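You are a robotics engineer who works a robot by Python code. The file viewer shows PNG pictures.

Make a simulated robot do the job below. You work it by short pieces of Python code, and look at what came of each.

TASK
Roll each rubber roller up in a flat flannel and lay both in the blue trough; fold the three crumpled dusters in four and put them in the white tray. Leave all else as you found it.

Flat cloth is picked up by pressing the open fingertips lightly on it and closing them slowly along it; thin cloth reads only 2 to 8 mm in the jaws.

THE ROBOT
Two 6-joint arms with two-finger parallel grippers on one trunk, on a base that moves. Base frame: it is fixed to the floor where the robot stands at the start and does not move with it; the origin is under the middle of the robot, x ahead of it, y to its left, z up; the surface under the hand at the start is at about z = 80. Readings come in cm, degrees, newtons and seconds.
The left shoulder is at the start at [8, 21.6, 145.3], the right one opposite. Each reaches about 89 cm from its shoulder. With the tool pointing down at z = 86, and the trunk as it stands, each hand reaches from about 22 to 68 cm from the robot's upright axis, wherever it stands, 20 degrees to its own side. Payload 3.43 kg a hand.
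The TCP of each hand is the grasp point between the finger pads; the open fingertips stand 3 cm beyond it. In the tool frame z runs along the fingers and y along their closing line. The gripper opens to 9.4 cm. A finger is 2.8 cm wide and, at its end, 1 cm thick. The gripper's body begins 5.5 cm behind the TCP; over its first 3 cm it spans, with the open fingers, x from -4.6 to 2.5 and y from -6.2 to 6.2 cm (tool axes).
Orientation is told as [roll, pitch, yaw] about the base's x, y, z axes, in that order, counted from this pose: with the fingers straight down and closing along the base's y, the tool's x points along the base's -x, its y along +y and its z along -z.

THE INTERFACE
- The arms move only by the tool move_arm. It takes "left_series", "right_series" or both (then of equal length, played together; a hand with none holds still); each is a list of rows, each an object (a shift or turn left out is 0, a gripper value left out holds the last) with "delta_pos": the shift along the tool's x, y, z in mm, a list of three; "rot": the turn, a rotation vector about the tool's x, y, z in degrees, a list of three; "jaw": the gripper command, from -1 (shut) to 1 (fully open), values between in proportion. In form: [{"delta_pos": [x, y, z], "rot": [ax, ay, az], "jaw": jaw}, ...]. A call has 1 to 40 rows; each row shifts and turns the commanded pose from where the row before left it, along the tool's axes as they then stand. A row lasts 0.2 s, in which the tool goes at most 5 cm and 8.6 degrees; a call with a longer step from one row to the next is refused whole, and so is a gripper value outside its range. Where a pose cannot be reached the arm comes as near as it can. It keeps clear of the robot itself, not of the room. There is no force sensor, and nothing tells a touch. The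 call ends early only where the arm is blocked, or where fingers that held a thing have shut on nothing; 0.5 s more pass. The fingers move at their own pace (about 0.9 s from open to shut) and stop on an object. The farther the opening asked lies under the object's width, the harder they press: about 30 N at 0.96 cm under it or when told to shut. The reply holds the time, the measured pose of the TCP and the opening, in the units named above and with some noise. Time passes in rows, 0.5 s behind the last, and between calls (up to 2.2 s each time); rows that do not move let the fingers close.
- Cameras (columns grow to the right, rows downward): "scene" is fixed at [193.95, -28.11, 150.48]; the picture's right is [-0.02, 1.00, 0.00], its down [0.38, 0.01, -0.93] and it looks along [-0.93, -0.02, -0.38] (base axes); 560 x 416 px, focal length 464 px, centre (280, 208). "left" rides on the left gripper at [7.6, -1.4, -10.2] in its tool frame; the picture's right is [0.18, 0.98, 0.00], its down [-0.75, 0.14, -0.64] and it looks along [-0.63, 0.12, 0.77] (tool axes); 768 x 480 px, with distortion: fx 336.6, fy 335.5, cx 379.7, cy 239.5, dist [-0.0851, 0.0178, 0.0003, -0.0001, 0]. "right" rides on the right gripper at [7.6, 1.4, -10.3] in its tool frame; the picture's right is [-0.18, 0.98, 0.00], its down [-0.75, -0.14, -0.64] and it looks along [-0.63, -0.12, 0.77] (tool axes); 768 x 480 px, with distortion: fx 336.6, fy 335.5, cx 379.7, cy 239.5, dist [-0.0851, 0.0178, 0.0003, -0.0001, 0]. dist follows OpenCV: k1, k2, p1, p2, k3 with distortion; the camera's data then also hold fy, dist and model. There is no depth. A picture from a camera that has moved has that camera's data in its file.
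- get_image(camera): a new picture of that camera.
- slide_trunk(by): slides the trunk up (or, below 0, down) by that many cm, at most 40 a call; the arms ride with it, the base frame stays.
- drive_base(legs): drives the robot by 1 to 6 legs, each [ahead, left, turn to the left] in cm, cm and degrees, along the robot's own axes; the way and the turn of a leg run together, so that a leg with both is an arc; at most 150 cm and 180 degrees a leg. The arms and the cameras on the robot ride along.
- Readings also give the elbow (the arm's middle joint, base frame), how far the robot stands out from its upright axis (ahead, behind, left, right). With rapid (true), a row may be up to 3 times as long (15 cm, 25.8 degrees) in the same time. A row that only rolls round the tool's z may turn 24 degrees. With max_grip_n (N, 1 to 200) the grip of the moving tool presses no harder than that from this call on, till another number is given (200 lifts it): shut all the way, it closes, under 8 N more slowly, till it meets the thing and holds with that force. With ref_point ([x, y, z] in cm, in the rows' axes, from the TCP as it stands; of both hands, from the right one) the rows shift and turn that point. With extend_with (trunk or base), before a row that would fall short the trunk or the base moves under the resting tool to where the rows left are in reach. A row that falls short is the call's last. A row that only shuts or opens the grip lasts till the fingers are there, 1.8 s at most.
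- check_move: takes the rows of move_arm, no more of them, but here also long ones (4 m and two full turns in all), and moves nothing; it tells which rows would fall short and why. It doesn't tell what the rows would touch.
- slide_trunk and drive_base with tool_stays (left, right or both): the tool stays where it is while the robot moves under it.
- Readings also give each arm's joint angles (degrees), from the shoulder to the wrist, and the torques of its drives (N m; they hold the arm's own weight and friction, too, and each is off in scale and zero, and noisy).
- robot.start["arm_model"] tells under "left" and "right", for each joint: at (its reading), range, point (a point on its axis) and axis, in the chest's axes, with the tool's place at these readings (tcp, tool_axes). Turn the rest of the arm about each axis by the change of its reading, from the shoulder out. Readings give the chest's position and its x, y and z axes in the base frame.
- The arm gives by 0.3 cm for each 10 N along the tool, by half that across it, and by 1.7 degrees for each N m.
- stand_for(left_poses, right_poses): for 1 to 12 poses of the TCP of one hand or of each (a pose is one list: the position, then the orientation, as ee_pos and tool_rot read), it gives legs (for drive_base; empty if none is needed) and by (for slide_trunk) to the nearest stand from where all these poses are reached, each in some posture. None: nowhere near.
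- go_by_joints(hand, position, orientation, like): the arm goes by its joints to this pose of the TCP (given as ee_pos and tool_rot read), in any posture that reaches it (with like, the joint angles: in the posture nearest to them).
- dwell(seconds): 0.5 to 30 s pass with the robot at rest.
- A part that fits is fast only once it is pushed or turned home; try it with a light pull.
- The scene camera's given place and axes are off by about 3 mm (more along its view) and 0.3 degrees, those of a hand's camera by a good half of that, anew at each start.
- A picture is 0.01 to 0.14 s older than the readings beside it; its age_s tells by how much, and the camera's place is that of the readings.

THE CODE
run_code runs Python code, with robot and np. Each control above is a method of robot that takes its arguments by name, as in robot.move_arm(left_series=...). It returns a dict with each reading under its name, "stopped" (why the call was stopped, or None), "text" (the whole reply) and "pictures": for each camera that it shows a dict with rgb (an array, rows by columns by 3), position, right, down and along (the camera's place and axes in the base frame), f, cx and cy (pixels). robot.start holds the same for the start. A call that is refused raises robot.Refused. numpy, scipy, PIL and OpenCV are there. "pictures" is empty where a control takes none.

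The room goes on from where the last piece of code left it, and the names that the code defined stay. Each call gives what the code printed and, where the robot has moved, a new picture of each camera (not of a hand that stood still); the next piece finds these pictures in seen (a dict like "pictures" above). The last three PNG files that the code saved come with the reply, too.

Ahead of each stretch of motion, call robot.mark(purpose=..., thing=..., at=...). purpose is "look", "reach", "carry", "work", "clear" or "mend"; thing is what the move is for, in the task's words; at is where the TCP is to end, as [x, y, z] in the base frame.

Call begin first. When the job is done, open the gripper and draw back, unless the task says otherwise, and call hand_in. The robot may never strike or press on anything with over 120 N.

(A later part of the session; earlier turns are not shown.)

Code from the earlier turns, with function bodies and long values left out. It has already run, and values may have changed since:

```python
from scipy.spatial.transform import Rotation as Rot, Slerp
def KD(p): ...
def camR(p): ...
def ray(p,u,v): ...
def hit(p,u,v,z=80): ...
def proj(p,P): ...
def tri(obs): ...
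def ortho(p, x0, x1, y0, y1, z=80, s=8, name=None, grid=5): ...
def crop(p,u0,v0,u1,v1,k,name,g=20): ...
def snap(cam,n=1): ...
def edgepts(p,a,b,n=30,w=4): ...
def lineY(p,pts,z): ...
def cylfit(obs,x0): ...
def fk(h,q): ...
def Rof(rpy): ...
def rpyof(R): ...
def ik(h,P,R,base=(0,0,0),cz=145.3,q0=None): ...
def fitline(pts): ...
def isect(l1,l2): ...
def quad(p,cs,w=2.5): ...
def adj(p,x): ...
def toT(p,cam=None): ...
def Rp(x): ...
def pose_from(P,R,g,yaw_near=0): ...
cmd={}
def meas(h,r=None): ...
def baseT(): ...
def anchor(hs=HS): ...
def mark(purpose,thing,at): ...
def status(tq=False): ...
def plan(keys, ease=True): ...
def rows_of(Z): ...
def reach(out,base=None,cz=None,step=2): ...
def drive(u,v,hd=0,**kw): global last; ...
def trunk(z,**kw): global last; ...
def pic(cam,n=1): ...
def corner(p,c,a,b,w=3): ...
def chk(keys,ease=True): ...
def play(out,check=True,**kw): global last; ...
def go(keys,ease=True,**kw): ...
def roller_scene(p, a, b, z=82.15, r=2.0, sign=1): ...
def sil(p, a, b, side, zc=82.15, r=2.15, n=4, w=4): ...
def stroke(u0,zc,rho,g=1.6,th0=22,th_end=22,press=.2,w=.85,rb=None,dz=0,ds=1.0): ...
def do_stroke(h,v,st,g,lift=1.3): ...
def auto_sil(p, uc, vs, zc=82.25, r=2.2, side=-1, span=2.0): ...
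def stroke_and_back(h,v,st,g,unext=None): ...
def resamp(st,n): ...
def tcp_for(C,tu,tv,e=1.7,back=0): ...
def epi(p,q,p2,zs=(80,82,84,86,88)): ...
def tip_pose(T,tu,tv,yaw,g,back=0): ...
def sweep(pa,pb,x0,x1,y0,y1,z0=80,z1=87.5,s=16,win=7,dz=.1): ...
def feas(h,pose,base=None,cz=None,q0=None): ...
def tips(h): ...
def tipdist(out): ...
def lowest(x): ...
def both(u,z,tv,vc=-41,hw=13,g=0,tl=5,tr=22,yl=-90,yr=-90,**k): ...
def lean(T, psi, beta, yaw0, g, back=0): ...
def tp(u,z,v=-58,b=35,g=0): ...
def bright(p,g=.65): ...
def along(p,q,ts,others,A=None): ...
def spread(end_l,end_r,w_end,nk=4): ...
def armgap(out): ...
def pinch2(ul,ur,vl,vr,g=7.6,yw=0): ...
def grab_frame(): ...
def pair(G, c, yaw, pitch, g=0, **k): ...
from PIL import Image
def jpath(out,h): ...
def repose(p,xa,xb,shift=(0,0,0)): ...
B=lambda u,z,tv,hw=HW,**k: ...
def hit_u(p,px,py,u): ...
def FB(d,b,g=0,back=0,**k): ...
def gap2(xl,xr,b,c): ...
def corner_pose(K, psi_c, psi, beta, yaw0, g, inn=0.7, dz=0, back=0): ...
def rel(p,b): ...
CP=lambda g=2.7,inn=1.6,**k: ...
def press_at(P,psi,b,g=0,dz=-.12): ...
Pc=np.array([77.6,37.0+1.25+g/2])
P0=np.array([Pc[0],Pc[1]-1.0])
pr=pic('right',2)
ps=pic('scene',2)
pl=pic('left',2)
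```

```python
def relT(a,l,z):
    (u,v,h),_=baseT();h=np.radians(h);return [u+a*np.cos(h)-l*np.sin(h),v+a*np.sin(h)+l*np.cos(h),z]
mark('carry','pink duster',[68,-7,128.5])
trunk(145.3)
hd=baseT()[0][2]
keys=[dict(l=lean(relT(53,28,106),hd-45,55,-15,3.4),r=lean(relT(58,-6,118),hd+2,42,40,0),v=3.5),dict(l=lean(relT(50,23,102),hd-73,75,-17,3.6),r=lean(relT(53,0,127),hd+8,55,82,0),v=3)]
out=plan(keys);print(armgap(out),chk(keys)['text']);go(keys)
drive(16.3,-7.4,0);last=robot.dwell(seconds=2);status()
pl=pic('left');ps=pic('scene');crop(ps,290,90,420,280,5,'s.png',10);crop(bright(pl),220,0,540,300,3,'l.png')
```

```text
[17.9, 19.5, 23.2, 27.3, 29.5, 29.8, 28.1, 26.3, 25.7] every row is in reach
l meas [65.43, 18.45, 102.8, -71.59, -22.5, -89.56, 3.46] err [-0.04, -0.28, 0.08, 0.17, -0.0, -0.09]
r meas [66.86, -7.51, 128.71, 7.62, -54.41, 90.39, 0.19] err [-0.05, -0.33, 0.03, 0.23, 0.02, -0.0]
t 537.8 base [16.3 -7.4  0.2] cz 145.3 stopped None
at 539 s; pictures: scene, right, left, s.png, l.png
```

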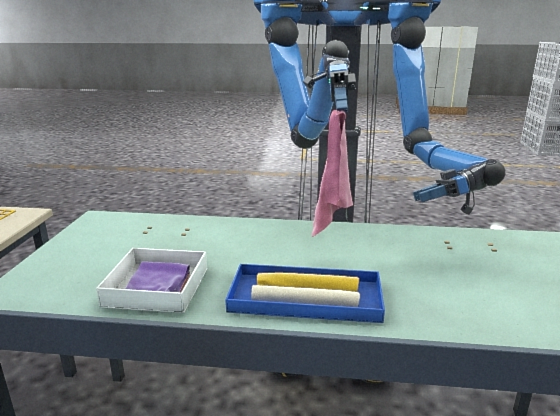

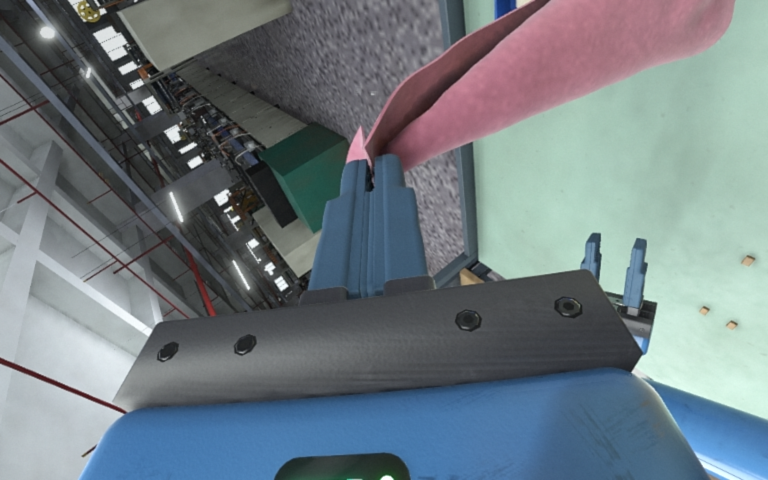

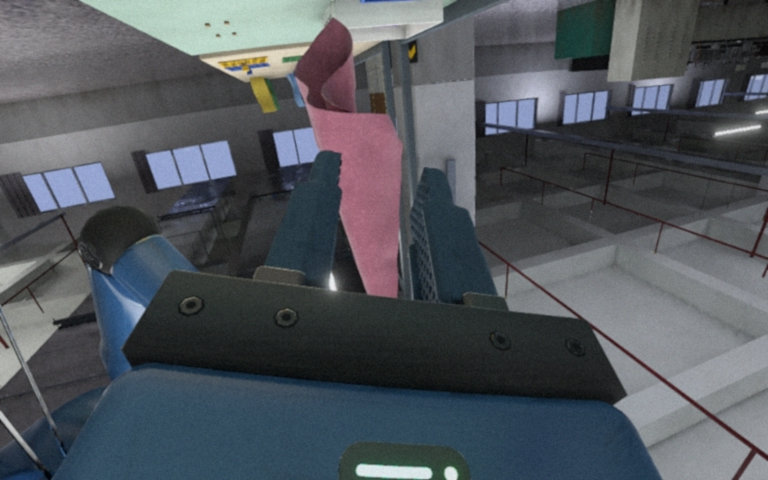

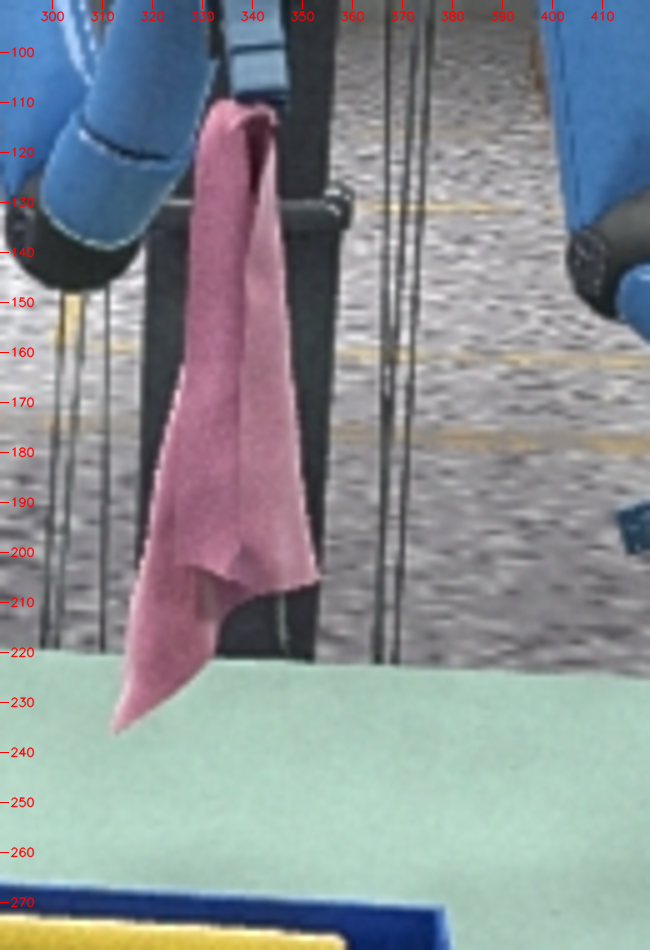

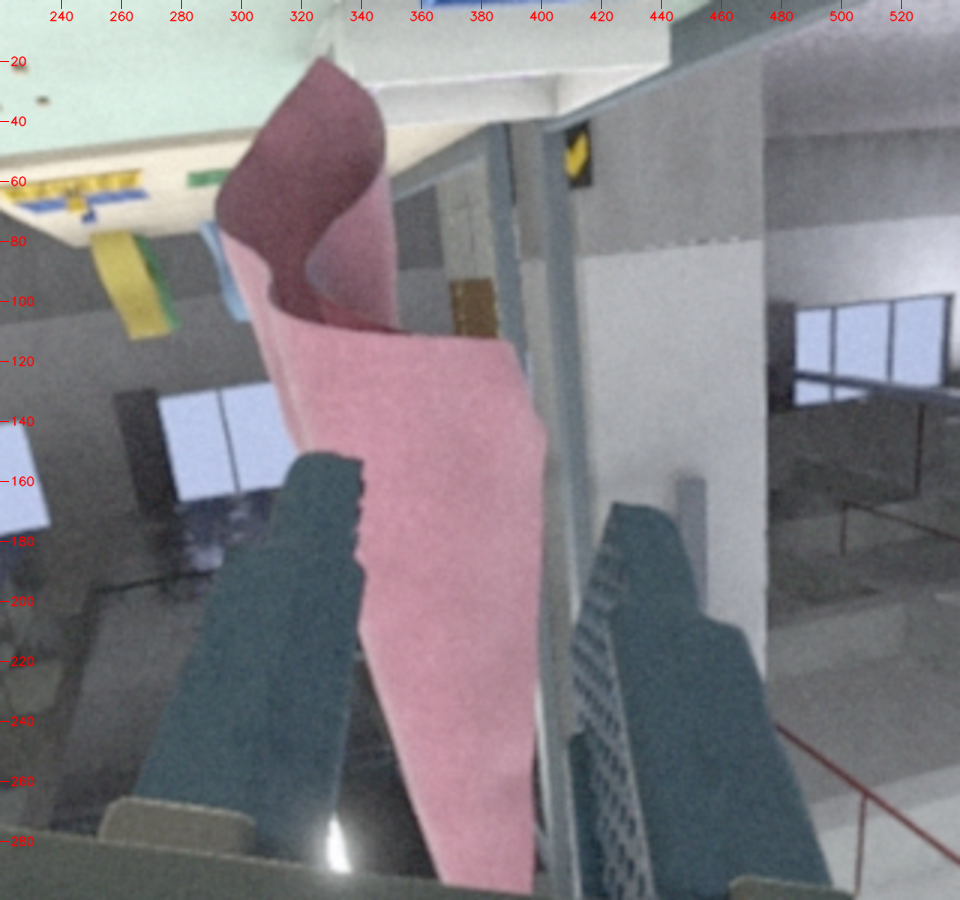

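```python
anchor()
pl=pic('left',2);ps=pic('scene',2);pr=pic('right')
crop(bright(ps),305,180,365,245,15,'s.png',5);crop(bright(pl),280,10,420,170,6,'l.png',10)
print(tri([(pl,390,113),(ps,353.3,206)]),tri([(pl,327,19),(ps,312,236.5)]))
for q in ((370,112),(350,111),(330,109),(312,102),(308,86),(292,68)):
    print(q);along(pl,q,np.arange(32,45,2.),[ps],tips('right'))
```

```text
(array([ 72.81,  -2.63, 100.62]), [0.09, 0.09]) (array([ 70.15, -14.36,  89.64]), [0.43, 0.43])
(370, 112)
32.0 [ 70.5  -1.  100.1] 27.6 [359. 205.]
34.0 [ 70.9  -2.9 100.2] 27.2 [352. 205.]
36.0 [ 71.4  -4.8 100.4] 26.8 [345. 205.]
38.0 [ 71.9  -6.8 100.5] 26.6 [339. 205.]
40.0 [ 72.4  -8.7 100.6] 26.6 [332. 205.]
42.0 [ 72.9 -10.6 100.7] 26.7 [325. 205.]
44.0 [ 73.3 -12.6 100.9] 27.0 [318. 205.]
(350, 111)
32.0 [68.7 -1.3 99.8] 27.8 [357. 204.]
34.0 [69.1 -3.3 99.9] 27.3 [351. 204.]
36.0 [ 69.5  -5.3 100. ] 27.0 [344. 204.]
38.0 [ 69.9  -7.2 100.1] 26.9 [337. 203.]
40.0 [ 70.2  -9.2 100.3] 26.8 [330. 203.]
42.0 [ 70.6 -11.2 100.4] 27.0 [323. 203.]
44.0 [ 71.  -13.1 100.5] 27.2 [317. 203.]
(330, 109)
32.0 [67.  -1.6 99.4] 28.2 [356. 203.]
34.0 [67.3 -3.6 99.5] 27.8 [349. 203.]
36.0 [67.6 -5.6 99.6] 27.5 [343. 202.]
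38.0 [67.8 -7.6 99.7] 27.3 [336. 202.]
40.0 [68.1 -9.6 99.8] 27.3 [329. 202.]
42.0 [ 68.3 -11.5  99.9] 27.5 [322. 202.]
44.0 [ 68.6 -13.5  99.9] 27.8 [316. 202.]
(312, 102)
32.0 [65.6 -1.8 98.6] 29.1 [355. 204.]
34.0 [65.8 -3.8 98.7] 28.7 [348. 203.]
36.0 [65.9 -5.8 98.7] 28.5 [342. 203.]
38.0 [66.1 -7.8 98.8] 28.4 [335. 203.]
40.0 [66.3 -9.8 98.8] 28.5 [328. 203.]
42.0 [ 66.4 -11.8  98.8] 28.7 [322. 203.]
44.0 [ 66.6 -13.8  98.9] 29.0 [315. 202.]
(308, 86)
32.0 [65.5 -1.8 97.3] 30.4 [355. 208.]
34.0 [65.6 -3.8 97.2] 30.1 [348. 208.]
36.0 [65.8 -5.8 97.2] 30.0 [341. 208.]
38.0 [66.  -7.8 97.2] 30.0 [335. 208.]
40.0 [66.1 -9.8 97.1] 30.2 [328. 208.]
42.0 [ 66.3 -11.8  97.1] 30.4 [321. 208.]
44.0 [ 66.5 -13.8  97. ] 30.8 [315. 208.]
(292, 68)
32.0 [64.4 -1.8 95.7] 32.1 [354. 211.]
34.0 [64.5 -3.8 95.6] 31.9 [348. 211.]
36.0 [64.6 -5.8 95.4] 31.9 [341. 212.]
38.0 [64.7 -7.8 95.3] 32.0 [335. 212.]
40.0 [64.8 -9.8 95.1] 32.3 [328. 212.]
42.0 [ 64.9 -11.8  95. ] 32.6 [321. 212.]
44.0 [ 65.  -13.8  94.9] 33.1 [315. 213.]
at 540 s; pictures: s.png, l.png
```

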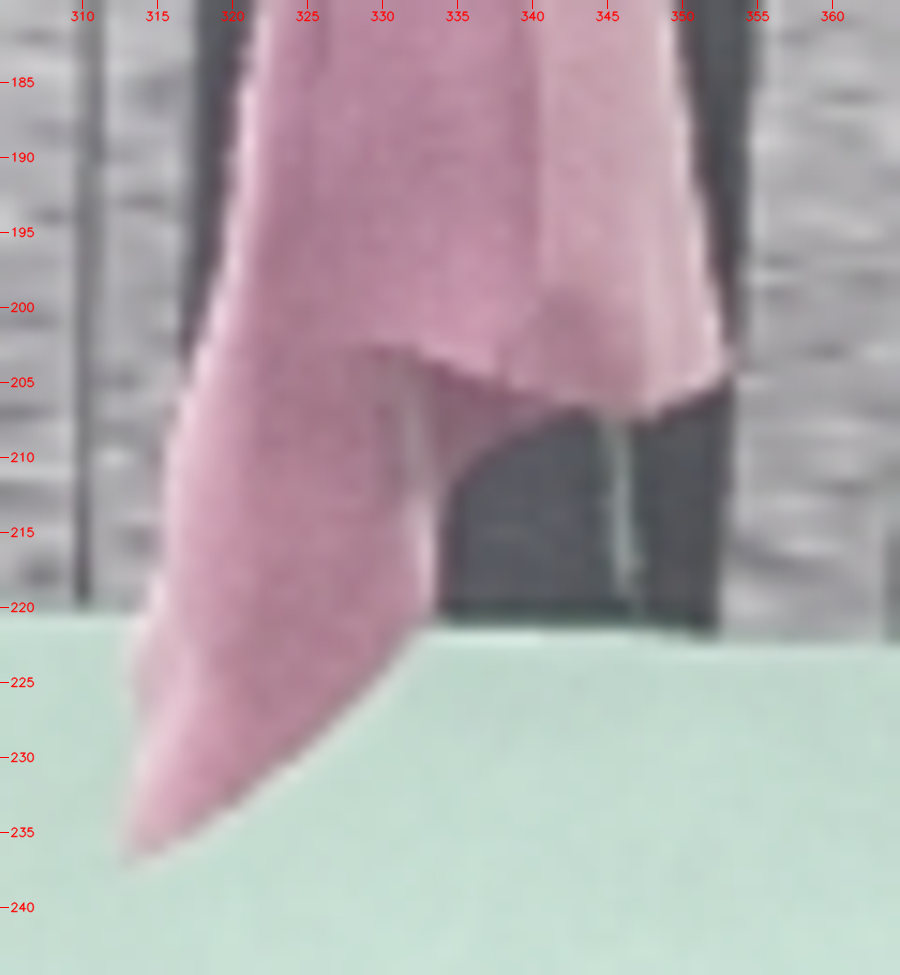

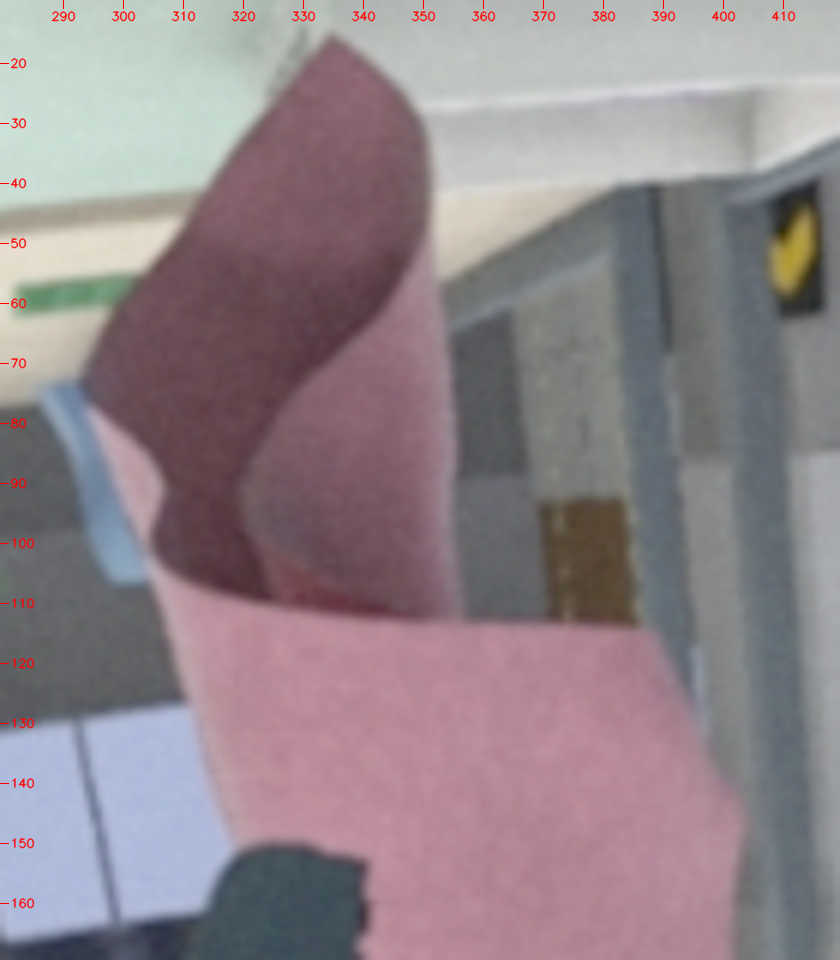

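```python
last=robot.dwell(seconds=3)
pl=pic('left',1);ps=pic('scene',1);pr=pic('right')
crop(ps,305,150,365,245,11,'s.png',5);crop(bright(pl),280,10,420,200,5,'l.png',10);crop(bright(pr),480,0,768,180,4,'r.png',20)
```

```text
at 543 s; pictures: scene, s.png, l.png, r.png
```

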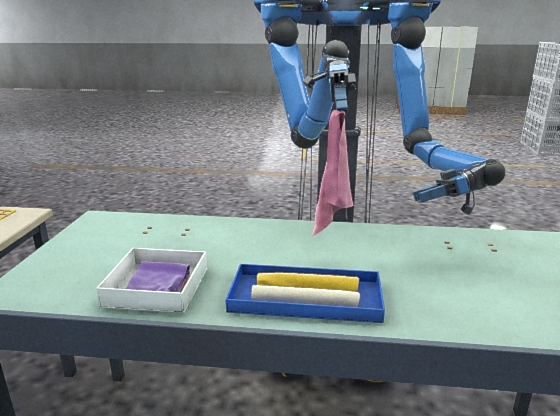

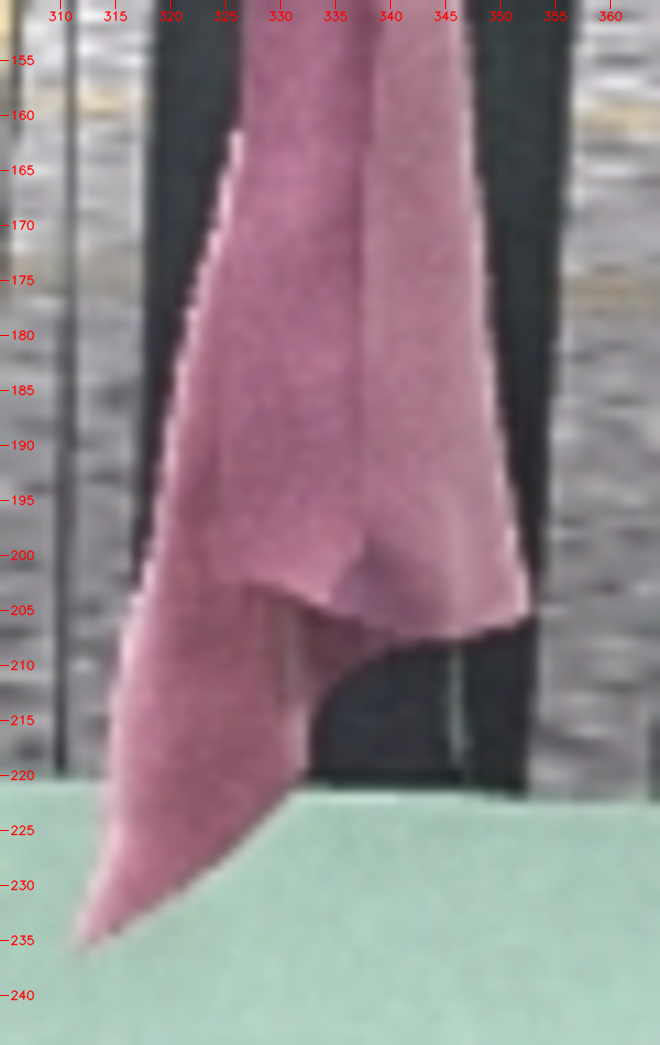

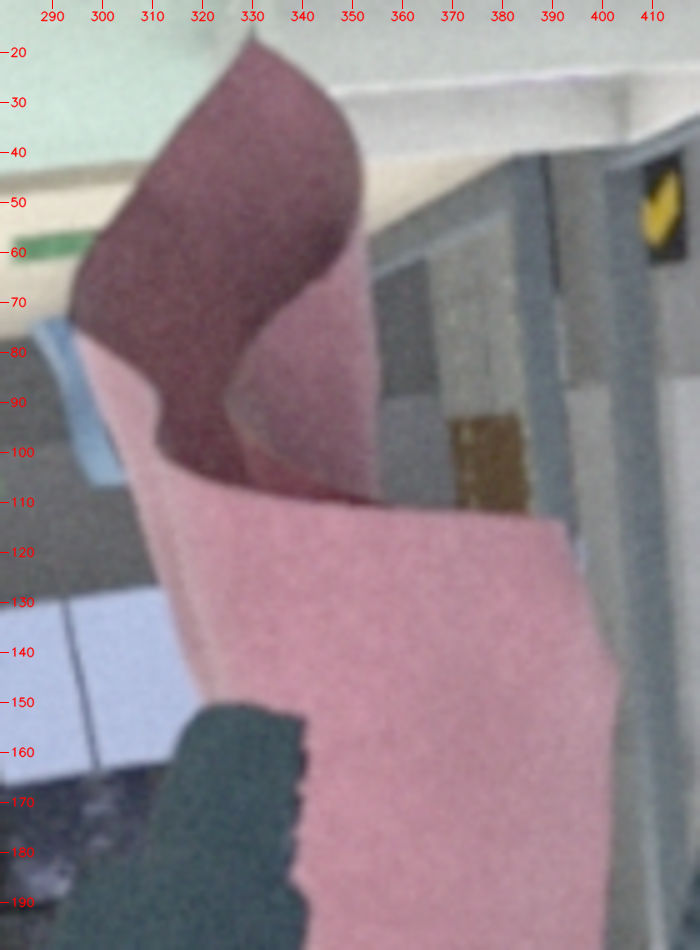

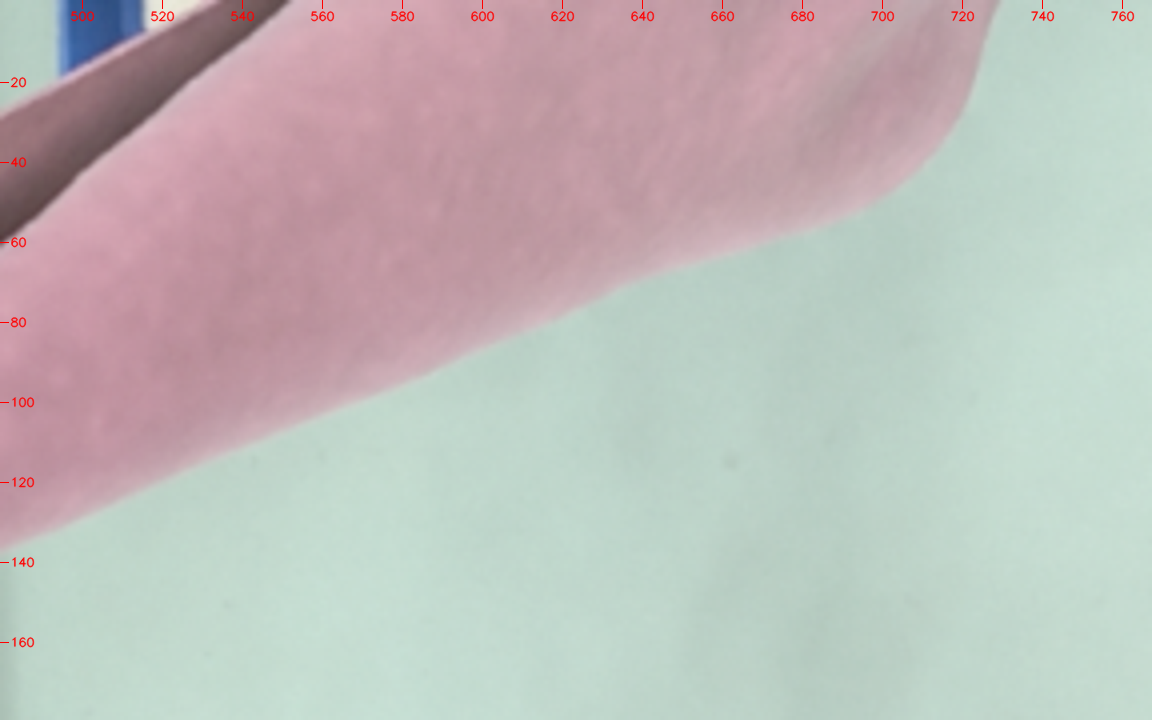

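```python
print(tips('right'),cmd['right'])
for q in ((393,113),(403,145)):
    print(q);along(pl,q,np.arange(34,44,2.),[ps],tips('right'))
b,c=baseT()
for H,ph in (([70,17,127],0),([74,17,127],0),([74,22,127],0),([76,20,127],-10),([78,24,127],-10),([72,26,127],-5),([78,17,125],-15)):
    for psi in (70,82):
        a=np.radians(ph-8);K=np.array(H)+Rot.from_euler('z',a).apply([5.5,-1.2,-25.3])
        xr=lean(H,ph,57,82,0);xl=lean(K,psi,84,-180,3.4);xl2=lean(K,psi,80,-180,3.4,back=6.5)
        print(H,ph,psi,gap2(xl,xr,b,c),gap2(xl2,xr,b,c),feas('left',np.array(xl))[1][3:],feas('right',np.array(xr))[1][3:])
```

```text
[ 69.28798251  -7.16638854 126.98656686] [ 66.85615706  -7.50698095 128.71         7.61989063 -54.40592025
  90.39079274   0.        ]
(393, 113)
34.0 [ 73.   -2.3 100.5] 27.1 [354. 207.]
36.0 [ 73.6  -4.2 100.7] 26.8 [348. 207.]
38.0 [ 74.2  -6.1 100.8] 26.6 [341. 207.]
40.0 [ 74.8  -8.  101. ] 26.6 [334. 207.]
42.0 [ 75.4  -9.9 101.1] 26.7 [327. 207.]
(403, 145)
34.0 [ 73.6  -1.7 103.6] 24.4 [357. 198.]
36.0 [ 74.2  -3.6 103.9] 23.8 [351. 197.]
38.0 [ 74.8  -5.5 104.3] 23.4 [344. 197.]
40.0 [ 75.5  -7.3 104.6] 23.2 [337. 196.]
42.0 [ 76.1  -9.2 104.9] 23.2 [330. 195.]
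[70, 17, 127] 0 70 (-0.1, 'seg0.7', 'seg1.9', [True, True]) (-0.8, 'seg0.7', 'seg1.7', [True, True]) [ 57.5 -83.  -95.  -79.4] [ 91.1 -47.  -94.  -42.3]
[70, 17, 127] 0 82 (-5.6, 'seg0.7', 'seg1.9', [True, True]) (-7.7, 'seg0.7', 'seg1.9', [True, True]) [  36.4  -78.6 -104.1  -69.1] [ 91.1 -47.  -94.  -42.3]
[74, 17, 127] 0 70 (-1.8, 'seg0.7', 'seg1.8', [True, True]) (-2.2, 'seg0.8', 'seg1.6', [True, True]) [ 42.9 -83.1 -92.4 -73.9] [ 85.4 -44.6 -90.  -42.2]
[74, 17, 127] 0 82 (-7.4, 'seg0.7', 'seg2.1', [False, True]) (-5.6, 'seg0.7', 'seg2.1', [False, True]) [ 12.5 -76.8 -98.2 -58.5] [ 85.4 -44.6 -90.  -42.2]
[74, 22, 127] 0 70 (0.0, 'seg0.7', 'seg1.7', [True, True]) (0.2, 'seg0.7', 'seg1.5', [True, True]) [ 51.  -84.4 -87.7 -77.8] [ 72.4 -46.4 -86.8 -35.9]
[74, 22, 127] 0 82 (-8.4, 'seg0.7', 'seg1.9', [True, True]) (-8.5, 'seg0.7', 'seg1.7', [True, True]) [ 12.5 -79.5 -95.9 -58.5] [ 72.4 -46.4 -86.8 -35.9]
[76, 20, 127] -10 70 (-1.8, 'seg0.7', 'seg1.6', [True, True]) (-1.4, 'seg0.7', 'seg1.4', [True, True]) [ 39.6 -83.9 -89.5 -72.8] [ 63.7 -51.2 -89.6 -27.5]
[76, 20, 127] -10 82 (-8.7, 'seg0.7', 'seg1.8', [False, True]) (-7.9, 'seg0.7', 'seg1.6', [False, True]) [ 12.5 -78.1 -95.3 -59.3] [ 63.7 -51.2 -89.6 -27.5]
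[78, 24, 127] -10 70 (0.2, 'seg0.6', 'seg1.6', [True, True]) (1.4, 'seg0.6', 'seg1.4', [True, True]) [ 36.  -85.4 -84.8 -71.6] [ 42.1 -52.  -82.8 -18.5]
[78, 24, 127] -10 82 (-5.2, 'seg0.6', 'seg1.6', [False, True]) (-6.5, 'seg0.6', 'seg1.5', [False, True]) [ 12.5 -80.3 -90.8 -60.3] [ 42.1 -52.  -82.8 -18.5]
[72, 26, 127] -5 70 (1.8, 'seg0.5', 'seg1.6', [True, True]) (2.1, 'seg0.5', 'seg1.5', [True, True]) [ 61.8 -84.7 -84.9 -82. ] [ 56.6 -51.4 -87.5 -24.5]
[72, 26, 127] -5 82 (-2.6, 'seg0.6', 'seg1.7', [True, True]) (-3.1, 'seg0.6', 'seg1.5', [True, True]) [ 43.5 -82.2 -95.6 -73.7] [ 56.6 -51.4 -87.5 -24.5]
[78, 17, 125] -15 70 (-6.9, 'seg0.7', 'seg1.7', [False, True]) (-7.6, 'seg0.7', 'seg1.5', [False, True]) [ 12.5 -82.5 -87.9 -58.4] [ 62.2 -52.4 -89.7 -24.1]
[78, 17, 125] -15 82 (-7.4, 'seg0.7', 'seg1.7', [False, True]) (-7.0, 'seg0.7', 'seg1.5', [False, True]) [ 12.5 -76.2 -92.6 -58.9] [ 62.2 -52.4 -89.7 -24.1]
at 543 s; pictures: none, as the robot has not moved
```

```python
import itertools,time
t0=time.time();res=[]
for hu,hv,hz,ph,be in itertools.product((58,64,70,76),(14,22,30),(121,127,133),(-5,-20,-35),(55,72)):
    H=[hu,hv,hz];rot=ph-8;K=np.array(H)+Rot.from_euler('z',rot,degrees=True).apply([5.5,-1.2,-25.3]);psi=90+rot-15
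    xr=lean(H,ph,be,82,0);xl=lean(K,psi,84,-180,3.4)
    g=gap2(xl,xr,b,c)
    if all(g[3]):res.append((g[0],H,ph,be,psi,g[1:3]))
    if time.time()-t0>100:print('cut');break
res.sort(key=lambda r:-r[0])
for r in res[:25]:print(r)
```

```text
(11.6, [76, 14, 133], -35, 55, 32, ('seg0.4', 'seg0.9'))
(10.9, [76, 14, 127], -35, 55, 32, ('seg0.4', 'seg0.9'))
(10.7, [70, 14, 127], -35, 55, 32, ('seg0.4', 'seg1.5'))
(10.6, [70, 14, 133], -35, 55, 32, ('seg0.4', 'seg0.9'))
(9.6, [70, 14, 121], -35, 55, 32, ('seg0.5', 'seg1.6'))
(9.6, [76, 14, 121], -35, 55, 32, ('seg0.5', 'seg0.9'))
(9.6, [76, 14, 133], -35, 72, 32, ('seg0.4', 'seg0.9'))
(9.2, [76, 22, 133], -20, 55, 47, ('seg0.3', 'seg0.9'))
(9.1, [76, 14, 127], -35, 72, 32, ('seg0.5', 'seg0.9'))
(9.0, [70, 14, 133], -35, 72, 32, ('seg0.4', 'seg1.5'))
(8.9, [64, 14, 121], -35, 55, 32, ('seg0.5', 'seg1.9'))
(8.6, [70, 14, 127], -35, 72, 32, ('seg0.5', 'seg1.6'))
(8.2, [76, 22, 127], -20, 55, 47, ('seg0.4', 'seg0.9'))
(8.0, [64, 22, 121], -35, 55, 32, ('seg0.3', 'seg1.5'))
(8.0, [64, 22, 127], -35, 55, 32, ('seg0.2', 'seg1.4'))
(7.9, [76, 14, 121], -35, 72, 32, ('seg0.6', 'seg1.5'))
(7.8, [70, 22, 133], -20, 55, 47, ('seg0.3', 'seg0.9'))
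(7.7, [64, 14, 127], -35, 72, 32, ('seg0.5', 'seg1.9'))
(7.6, [64, 14, 133], -35, 72, 32, ('seg0.4', 'seg1.8'))
(7.6, [70, 14, 133], -20, 55, 47, ('seg0.6', 'seg0.9'))
(7.5, [70, 14, 121], -35, 72, 32, ('seg0.6', 'seg1.7'))
(7.4, [64, 22, 133], -35, 55, 32, ('seg0.1', 'seg0.9'))
(7.4, [70, 22, 127], -20, 55, 47, ('seg0.4', 'seg1.5'))
(7.3, [76, 14, 133], -20, 55, 47, ('seg0.6', 'seg0.9'))
(7.1, [64, 14, 121], -35, 72, 32, ('seg0.6', 'seg1.9'))
at 543 s; pictures: none, as the robot has not moved
```

```python
H=np.array([76,13,128]);ph=-35;rot=ph-8
K=H+Rot.from_euler('z',rot,degrees=True).apply([5.5,-1.2,-25.6]);psi=42;a=np.radians(psi);f=np.array([np.cos(a),np.sin(a),0])
keys=[dict(l=tip_pose([64,12,101],-38,-36,-100,3.5),r=lean([76,-4,127.5],-4,55,82,0),v=2),
      dict(l=tip_pose([64,5,100],0,-52,-118,3.5),r=lean([77.5,6,128],-22,55,82,0),v=2),
      dict(l=lean(K-8*f+[0,0,.5],psi,72,-180,3.5),r=lean(H,ph,55,82,0),v=2)]
out=plan(keys);print(len(out['left']),armgap(out),chk(keys)['text']);jpath(out,'left');print(feas('right',out['right'][-1]))
print([round(float(np.linalg.norm((x[:3]+3*Rp(x)[:,2]-y[:3]-3*Rp(y)[:,2])[:2])),1) for x,y in zip(out['left'],out['right'])])
```

```text
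23 [25.6, 25.3, 24.9, 20.7, 17.5, 11.3, 6.2, 4.1, 4.2, 8.0, 11.5, 9.8] right hand would fall short: row 19, 20, 21, 22 (row 19: the arm would meet the robot's body; short by 0.8 cm and 1.0 degrees; no clear posture reaches the last pose from here; it does with the base 0.0 cm ahead and 10.0 to the left; it does with the tool turned by [11.0, 10.0, 2.0] degrees about the base axes; with extend_with the robot looks for a place from which the rows are in reach)
[  33.   10.    0.   82.   75. -106. -109.] 0.0
[  33.    8.    0.   87.   72. -104. -109.] 0.0
[  32.    5.    0.   94.   69. -102. -110.] 0.0
[  30.    1.    0.  100.   64.  -99. -112.] 0.0
[  29.   -2.    0.  107.   59.  -95. -114.] 0.0
[  26.   -6.    0.  113.   54.  -90. -115.] 0.0
[  22.   -9.    0.  117.   48.  -86. -116.] 0.0
[  18.  -12.    0.  121.   42.  -80. -117.] 0.0
[  12.  -15.    0.  124.   35.  -73. -117.] 0.0
[   6.  -18.    0.  126.   26.  -65. -115.] 0.0
[  -2.  -20.    0.  126.   15.  -59. -110.] 0.0
[ -10.  -20.    0.  126.    2.  -55. -103.] 0.0
[-18. -20.   0. 125. -11. -54. -96.] 0.0
[-24. -19.   0. 124. -22. -57. -91.] 0.0
[-29. -17.   0. 122. -31. -62. -88.] 0.0
[-32. -14.   0. 120. -38. -67. -88.] 0.0
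[-35. -10.   0. 116. -45. -71. -89.] 0.0
[-37.  -6.   0. 111. -51. -75. -91.] 0.0
[-38.  -2.   0. 106. -56. -78. -94.] 0.0
[-39.   2.   0. 100. -61. -80. -96.] 0.0
[-39.   5.   0.  95. -65. -82. -97.] 0.0
[-39.   8.   0.  90. -69. -83. -98.] 0.0
[-39.  10.   0.  87. -71. -83. -99.] 0.0
(True, array([ -55.7,   61.6,    0. ,   53.6,  -57.9, -104.8,  -12.6]))
[23.0, 22.4, 21.9, 21.5, 21.1, 20.7, 20.0, 18.8, 17.3, 15.8, 14.6, 13.8, 13.5, 13.5, 13.4, 12.8, 12.0, 11.2, 10.5, 10.1, 10.0, 10.1, 10.4]
at 543 s; pictures: scene
```

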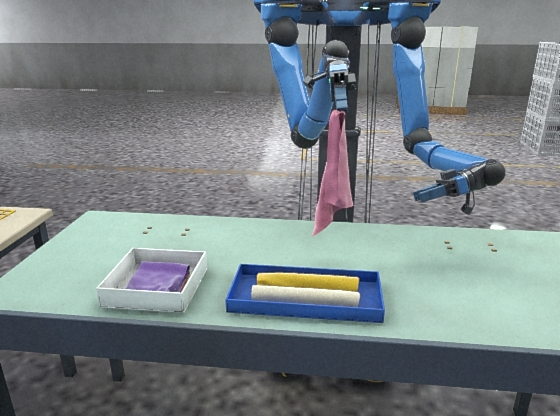

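```python
def mk(H,ph,psi,be=55):
    H=np.array(H,float);rot=ph-8
    K=H+Rot.from_euler('z',rot,degrees=True).apply([5.5,-1.2,-25.6]);a=np.radians(psi);f=np.array([np.cos(a),np.sin(a),0])
    keys=[dict(l=tip_pose([65,9,99.5],-38,-40,-100,3.5),r=lean([77,-5,H[2]],-6,be,82,0),v=2),
      dict(l=tip_pose([66,H[1]-7,98.5],0,-62,-118,3.5),r=lean([H[0]+2,H[1]-4,H[2]],ph*.7,be,82,0),v=2),
      dict(l=lean(K-7.5*f+[0,0,.3],psi,76,-180,3.5),r=lean(H,ph,be,82,0),v=2)]
    return keys,K,f
for H,ph,psi in (([76,7,126],-35,42),([76,4,126],-35,42),([76,10,126],-28,48),([78,2,127],-40,36),([74,7,124],-32,45)):
    keys,K,f=mk(H,ph,psi);k2=keys+[dict(l=lean(K+1.9*f+[0,0,1.1],psi,84,-180,3.4))]
    out=plan(k2);print(H,ph,psi,len(out['left']),armgap(out),chk(k2)['text'][:150])
```

```text
[76, 7, 126] -35 42 26 [25.6, 25.4, 23.7, 19.6, 16.6, 10.4, 7.2, 4.8, 5.4, 7.5, 9.0, 6.7, 5.6, 5.4] every row is in reach
[76, 4, 126] -35 42 26 [25.6, 25.3, 23.7, 19.6, 16.3, 9.6, 5.7, 3.1, 3.8, 5.7, 6.7, 4.8, 3.7, 3.5] every row is in reach
[76, 10, 126] -28 48 26 [25.6, 25.4, 23.6, 19.6, 17.1, 11.5, 8.4, 6.2, 5.8, 7.6, 8.9, 4.9, 4.1, 4.2] every row is in reach
[78, 2, 127] -40 36 27 [25.6, 25.2, 24.1, 20.5, 16.7, 11.1, 6.6, 3.8, 3.8, 5.8, 7.7, 8.1, 6.1, 4.9] every row is in reach
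[74, 7, 124] -32 45 26 [25.6, 25.5, 22.6, 18.1, 15.6, 9.8, 5.8, 4.0, 3.9, 5.8, 7.1, 4.7, 4.0, 3.8] every row is in reach
at 543 s; pictures: scene
```

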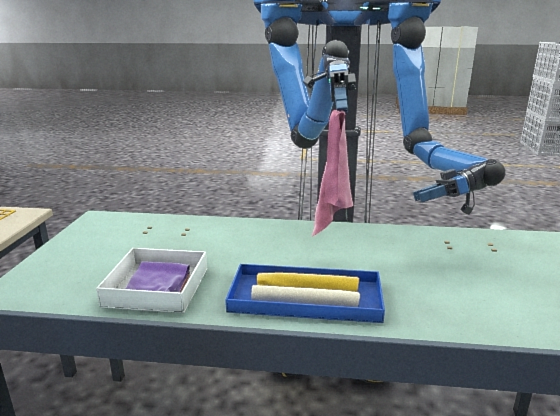

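```python
keys,K,f=mk([76,8,126],-35,42)
mark('reach','pink duster corner',K-1.1*f+[0,0,1.4])
go(keys);last=robot.dwell(seconds=3);status()
pl=pic('left');ps=pic('scene');crop(ps,330,100,440,270,6,'s.png',10);crop(bright(pl),200,0,560,300,3,'l.png')
```

```text
l meas [71.53, -3.58, 101.46, 50.45, -56.44, -138.13, 3.46] err [0.06, 0.01, 0.03, -0.41, 0.04, -0.13]
r meas [74.01, 9.39, 127.71, -31.63, -45.05, 47.23, 0.19] err [0.03, -0.02, -0.01, -0.08, 0.0, 0.23]
t 550.9 base [16.3 -7.4  0.2] cz 145.3 stopped None
at 551 s; pictures: scene, right, left, s.png, l.png
```

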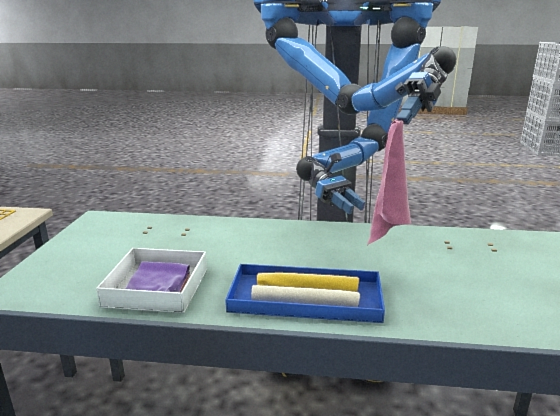

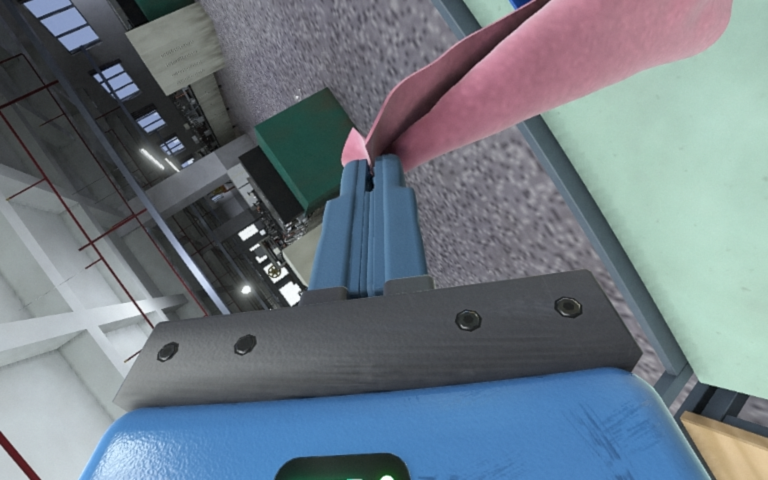

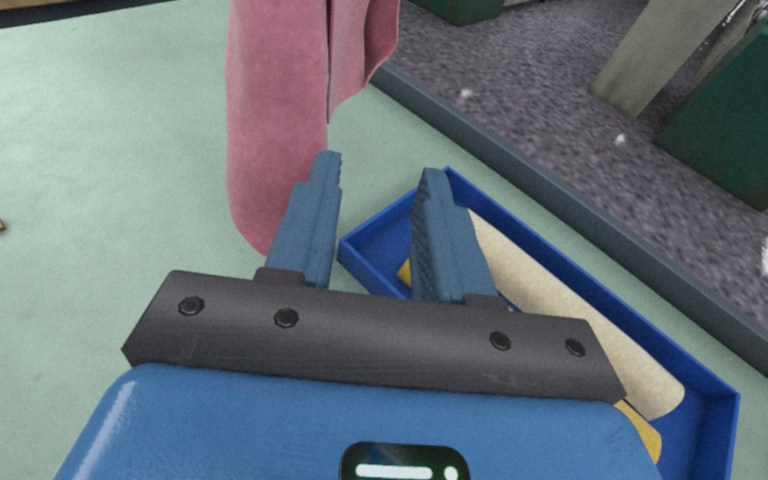

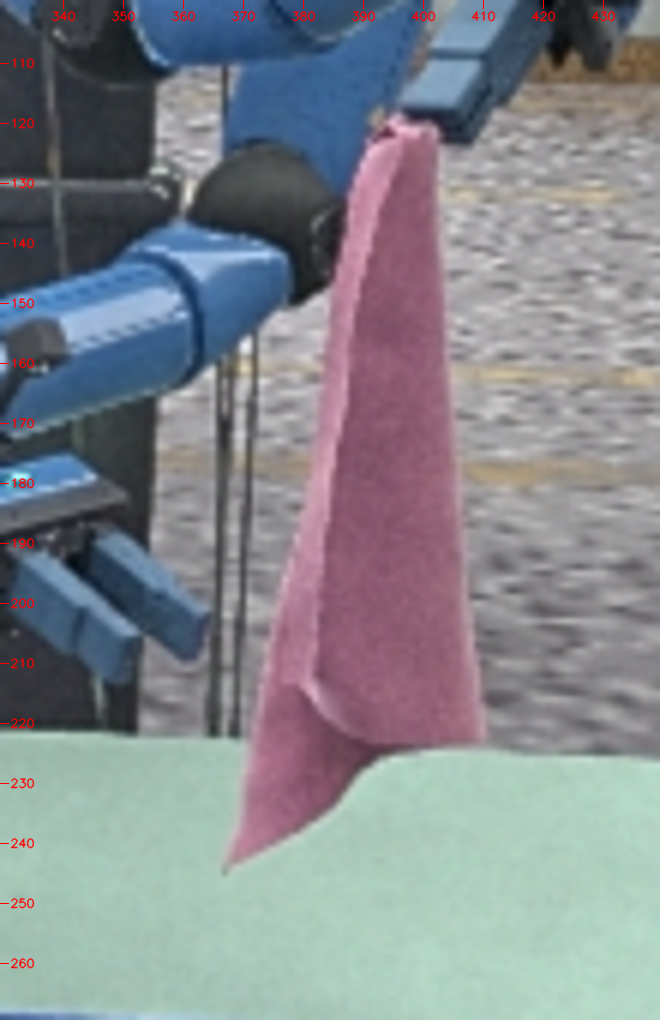

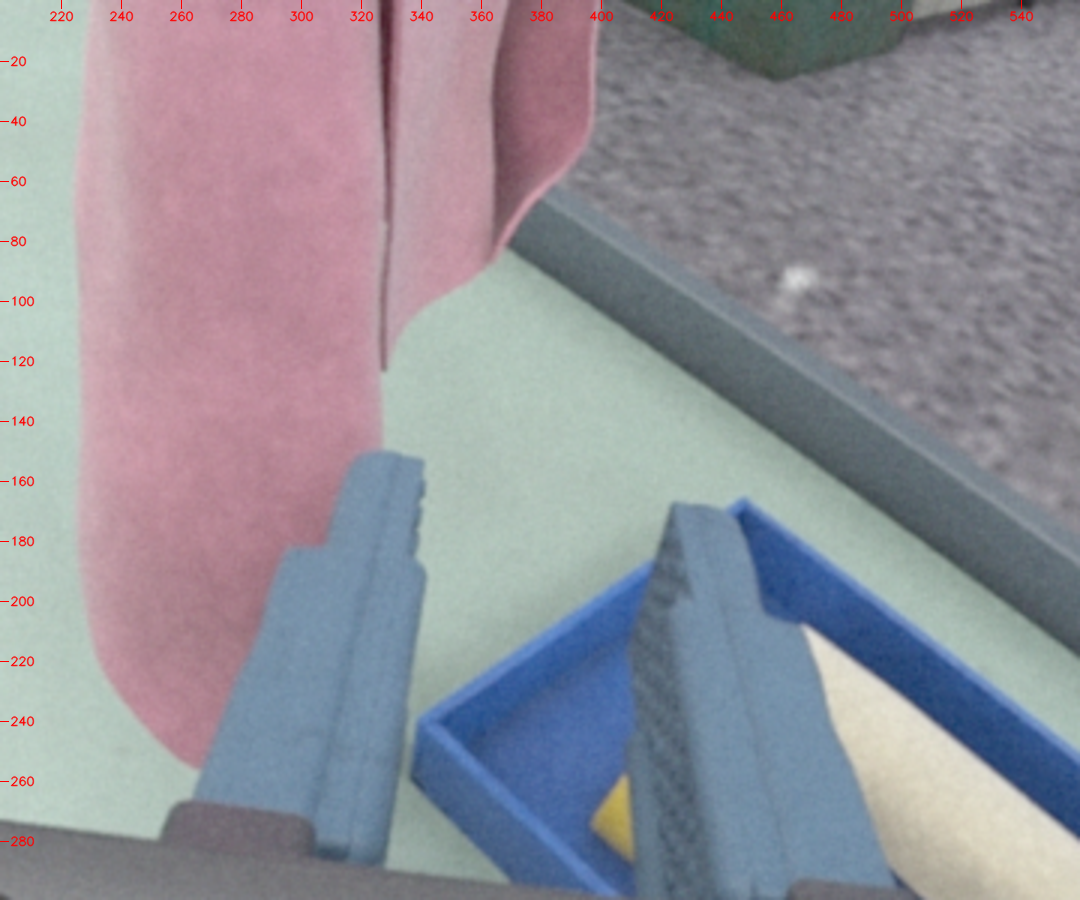

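```python
pl=pic('left',2);ps=pic('scene',3)
crop(ps,365,180,420,235,17,'s.png',5);crop(bright(pl),315,0,425,130,8,'l.png',10)
for q in ((398,5),(397,45),(381,63),(364,83),(328,122),(345,99)):
    print(q);along(pl,q,np.arange(17,27,1.5),[ps],tips('right'))
```

```text
(398, 5)
17.0 [ 77.5   2.1 106.3] 20.6 [373. 194.]
18.5 [ 78.6   3.  105.8] 21.0 [376. 197.]
20.0 [ 79.7   3.9 105.4] 21.4 [380. 201.]
21.5 [ 80.8   4.8 104.9] 21.9 [383. 204.]
23.0 [ 81.9   5.7 104.4] 22.5 [387. 207.]
24.5 [ 83.1   6.6 104. ] 23.2 [391. 211.]
26.0 [ 84.2   7.5 103.5] 23.9 [395. 214.]
(397, 45)
17.0 [ 77.2   1.6 104.8] 22.2 [370. 199.]
18.5 [ 78.3   2.4 104.2] 22.6 [373. 202.]
20.0 [ 79.4   3.2 103.7] 23.1 [377. 206.]
21.5 [ 80.5   4.1 103.1] 23.7 [380. 210.]
23.0 [ 81.7   4.9 102.5] 24.4 [383. 214.]
24.5 [ 82.8   5.7 101.9] 25.1 [387. 217.]
26.0 [ 83.9   6.6 101.4] 25.9 [390. 221.]
(381, 63)
17.0 [ 76.6   1.8 104. ] 22.9 [371. 201.]
18.5 [ 77.7   2.6 103.4] 23.3 [374. 204.]
20.0 [ 78.7   3.5 102.7] 23.9 [377. 208.]
21.5 [ 79.8   4.3 102.1] 24.5 [381. 212.]
23.0 [ 80.8   5.2 101.4] 25.2 [384. 216.]
24.5 [ 81.9   6.  100.8] 26.0 [387. 220.]
26.0 [ 82.9   6.9 100.1] 26.8 [391. 224.]
(364, 83)
17.0 [ 75.9   1.9 103.1] 23.6 [371. 203.]
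18.5 [ 76.9   2.8 102.4] 24.2 [374. 207.]
20.0 [ 77.8   3.7 101.7] 24.8 [377. 211.]
21.5 [ 78.8   4.5 101. ] 25.4 [381. 215.]
23.0 [ 79.8   5.4 100.2] 26.2 [384. 219.]
24.5 [80.8  6.3 99.5] 27.0 [387. 223.]
26.0 [81.8  7.2 98.8] 27.8 [391. 227.]
(328, 122)
17.0 [ 74.1   2.2 101.5] 25.3 [371. 206.]
18.5 [ 74.9   3.1 100.6] 25.9 [374. 210.]
20.0 [75.8  4.  99.7] 26.6 [378. 214.]
21.5 [76.6  4.9 98.8] 27.3 [381. 219.]
23.0 [77.4  5.8 98. ] 28.2 [384. 223.]
24.5 [78.2  6.7 97.1] 29.0 [387. 227.]
26.0 [79.1  7.6 96.2] 30.0 [391. 231.]
(345, 99)
17.0 [ 75.    2.2 102.4] 24.3 [372. 204.]
18.5 [ 76.    3.1 101.6] 24.9 [375. 208.]
20.0 [ 76.9   4.  100.8] 25.5 [378. 212.]
21.5 [ 77.8   4.9 100. ] 26.2 [381. 216.]
23.0 [78.7  5.8 99.2] 27.0 [385. 220.]
24.5 [79.6  6.7 98.5] 27.8 [388. 225.]
26.0 [80.5  7.6 97.7] 28.7 [392. 229.]
at 551 s; pictures: s.png, l.png
```

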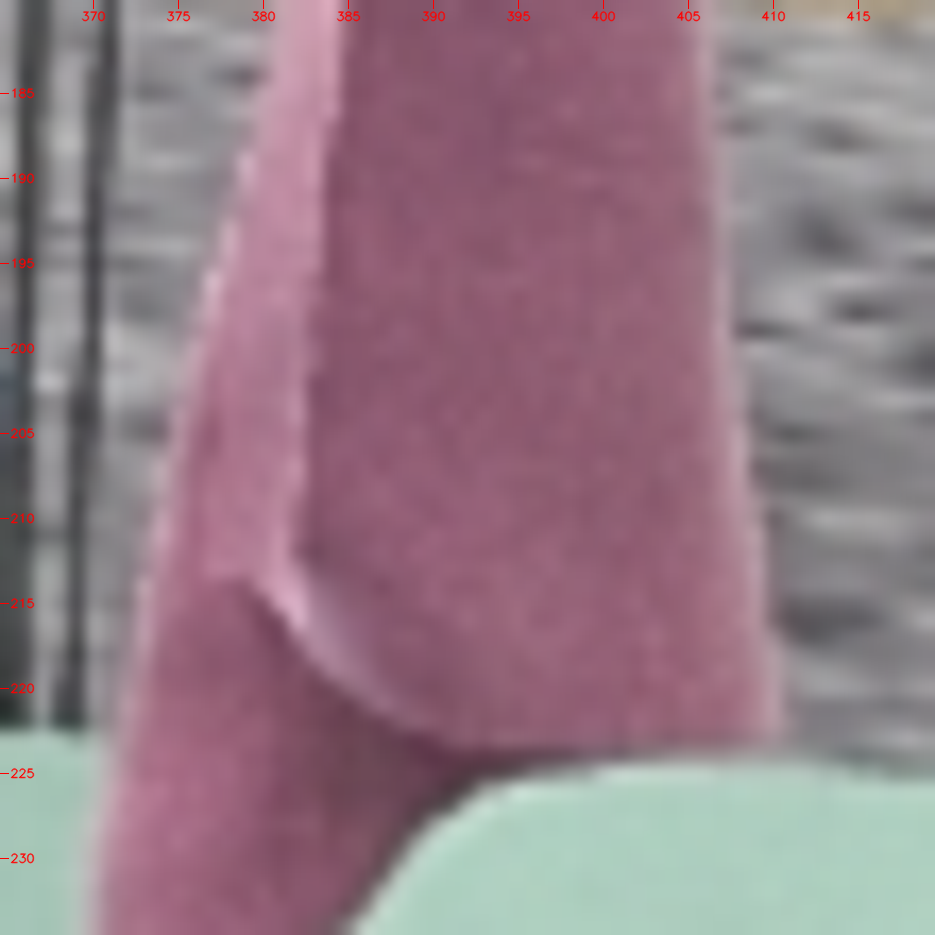

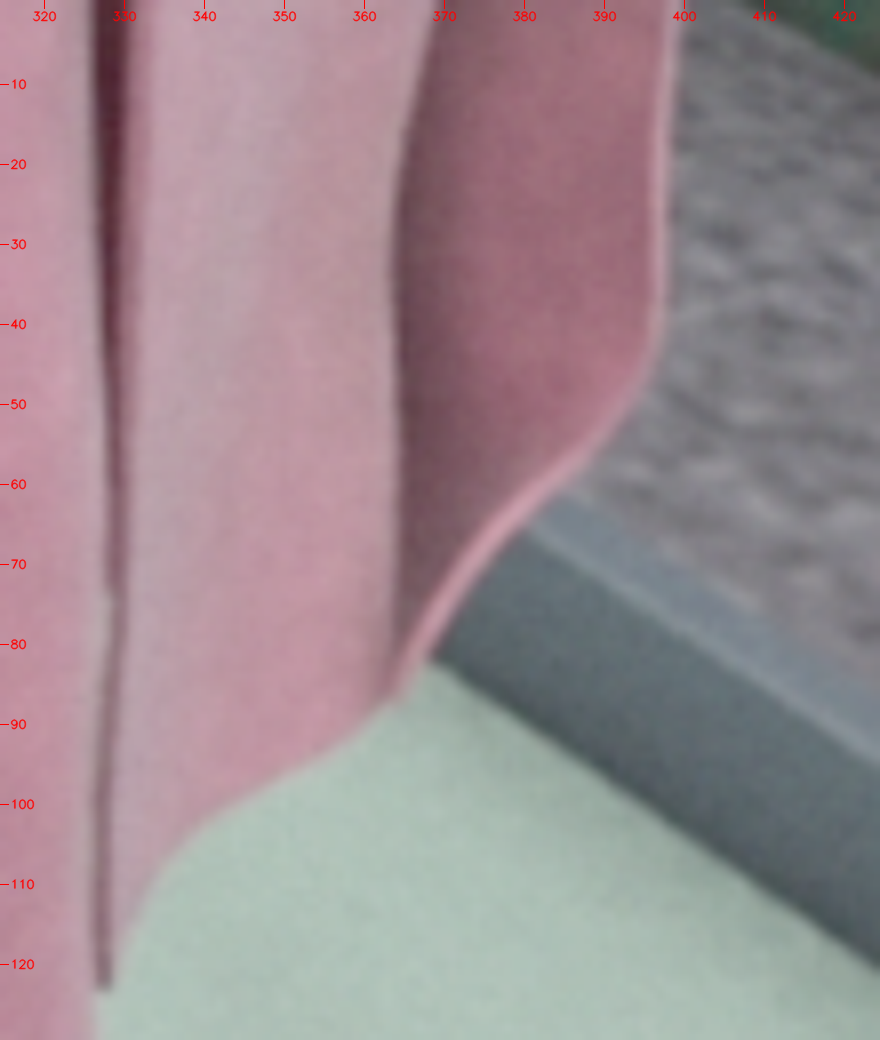

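```python
psi=50;a=np.radians(psi);f=np.array([np.cos(a),np.sin(a),0]);n=np.array([-f[1],f[0],0])
E=np.array([80.75,4.5,104.2]);TG=E+1.9*f+.15*n
keys=[dict(l=lean(TG-4*f,psi-2,82,-180,3.0),v=2),dict(l=lean(TG,psi,85,-180,2.8),v=1.2)]
out=plan(keys);print(armgap(out),chk(keys)['text'])
if min(armgap(out))>2:
    go(keys);status()
    pl=pic('left');ps=pic('scene');crop(ps,355,170,420,240,14,'s.png',10);crop(bright(pl),270,60,510,280,4,'l.png')
```

```text
[7.2, 5.8, 4.2, 3.6, 3.2] every row is in reach
l meas [79.99, 3.79, 104.44, 64.87, -54.62, -130.2, 2.86] err [0.05, 0.03, -0.02, -0.24, 0.02, -0.2]
r meas [74.03, 9.4, 127.67, -31.63, -45.05, 47.23, 0.19] err [0.05, -0.01, -0.05, -0.08, 0.0, 0.23]
t 552.7 base [16.4 -7.4  0.2] cz 145.3 stopped None
at 554 s; pictures: scene, left, s.png, l.png
```

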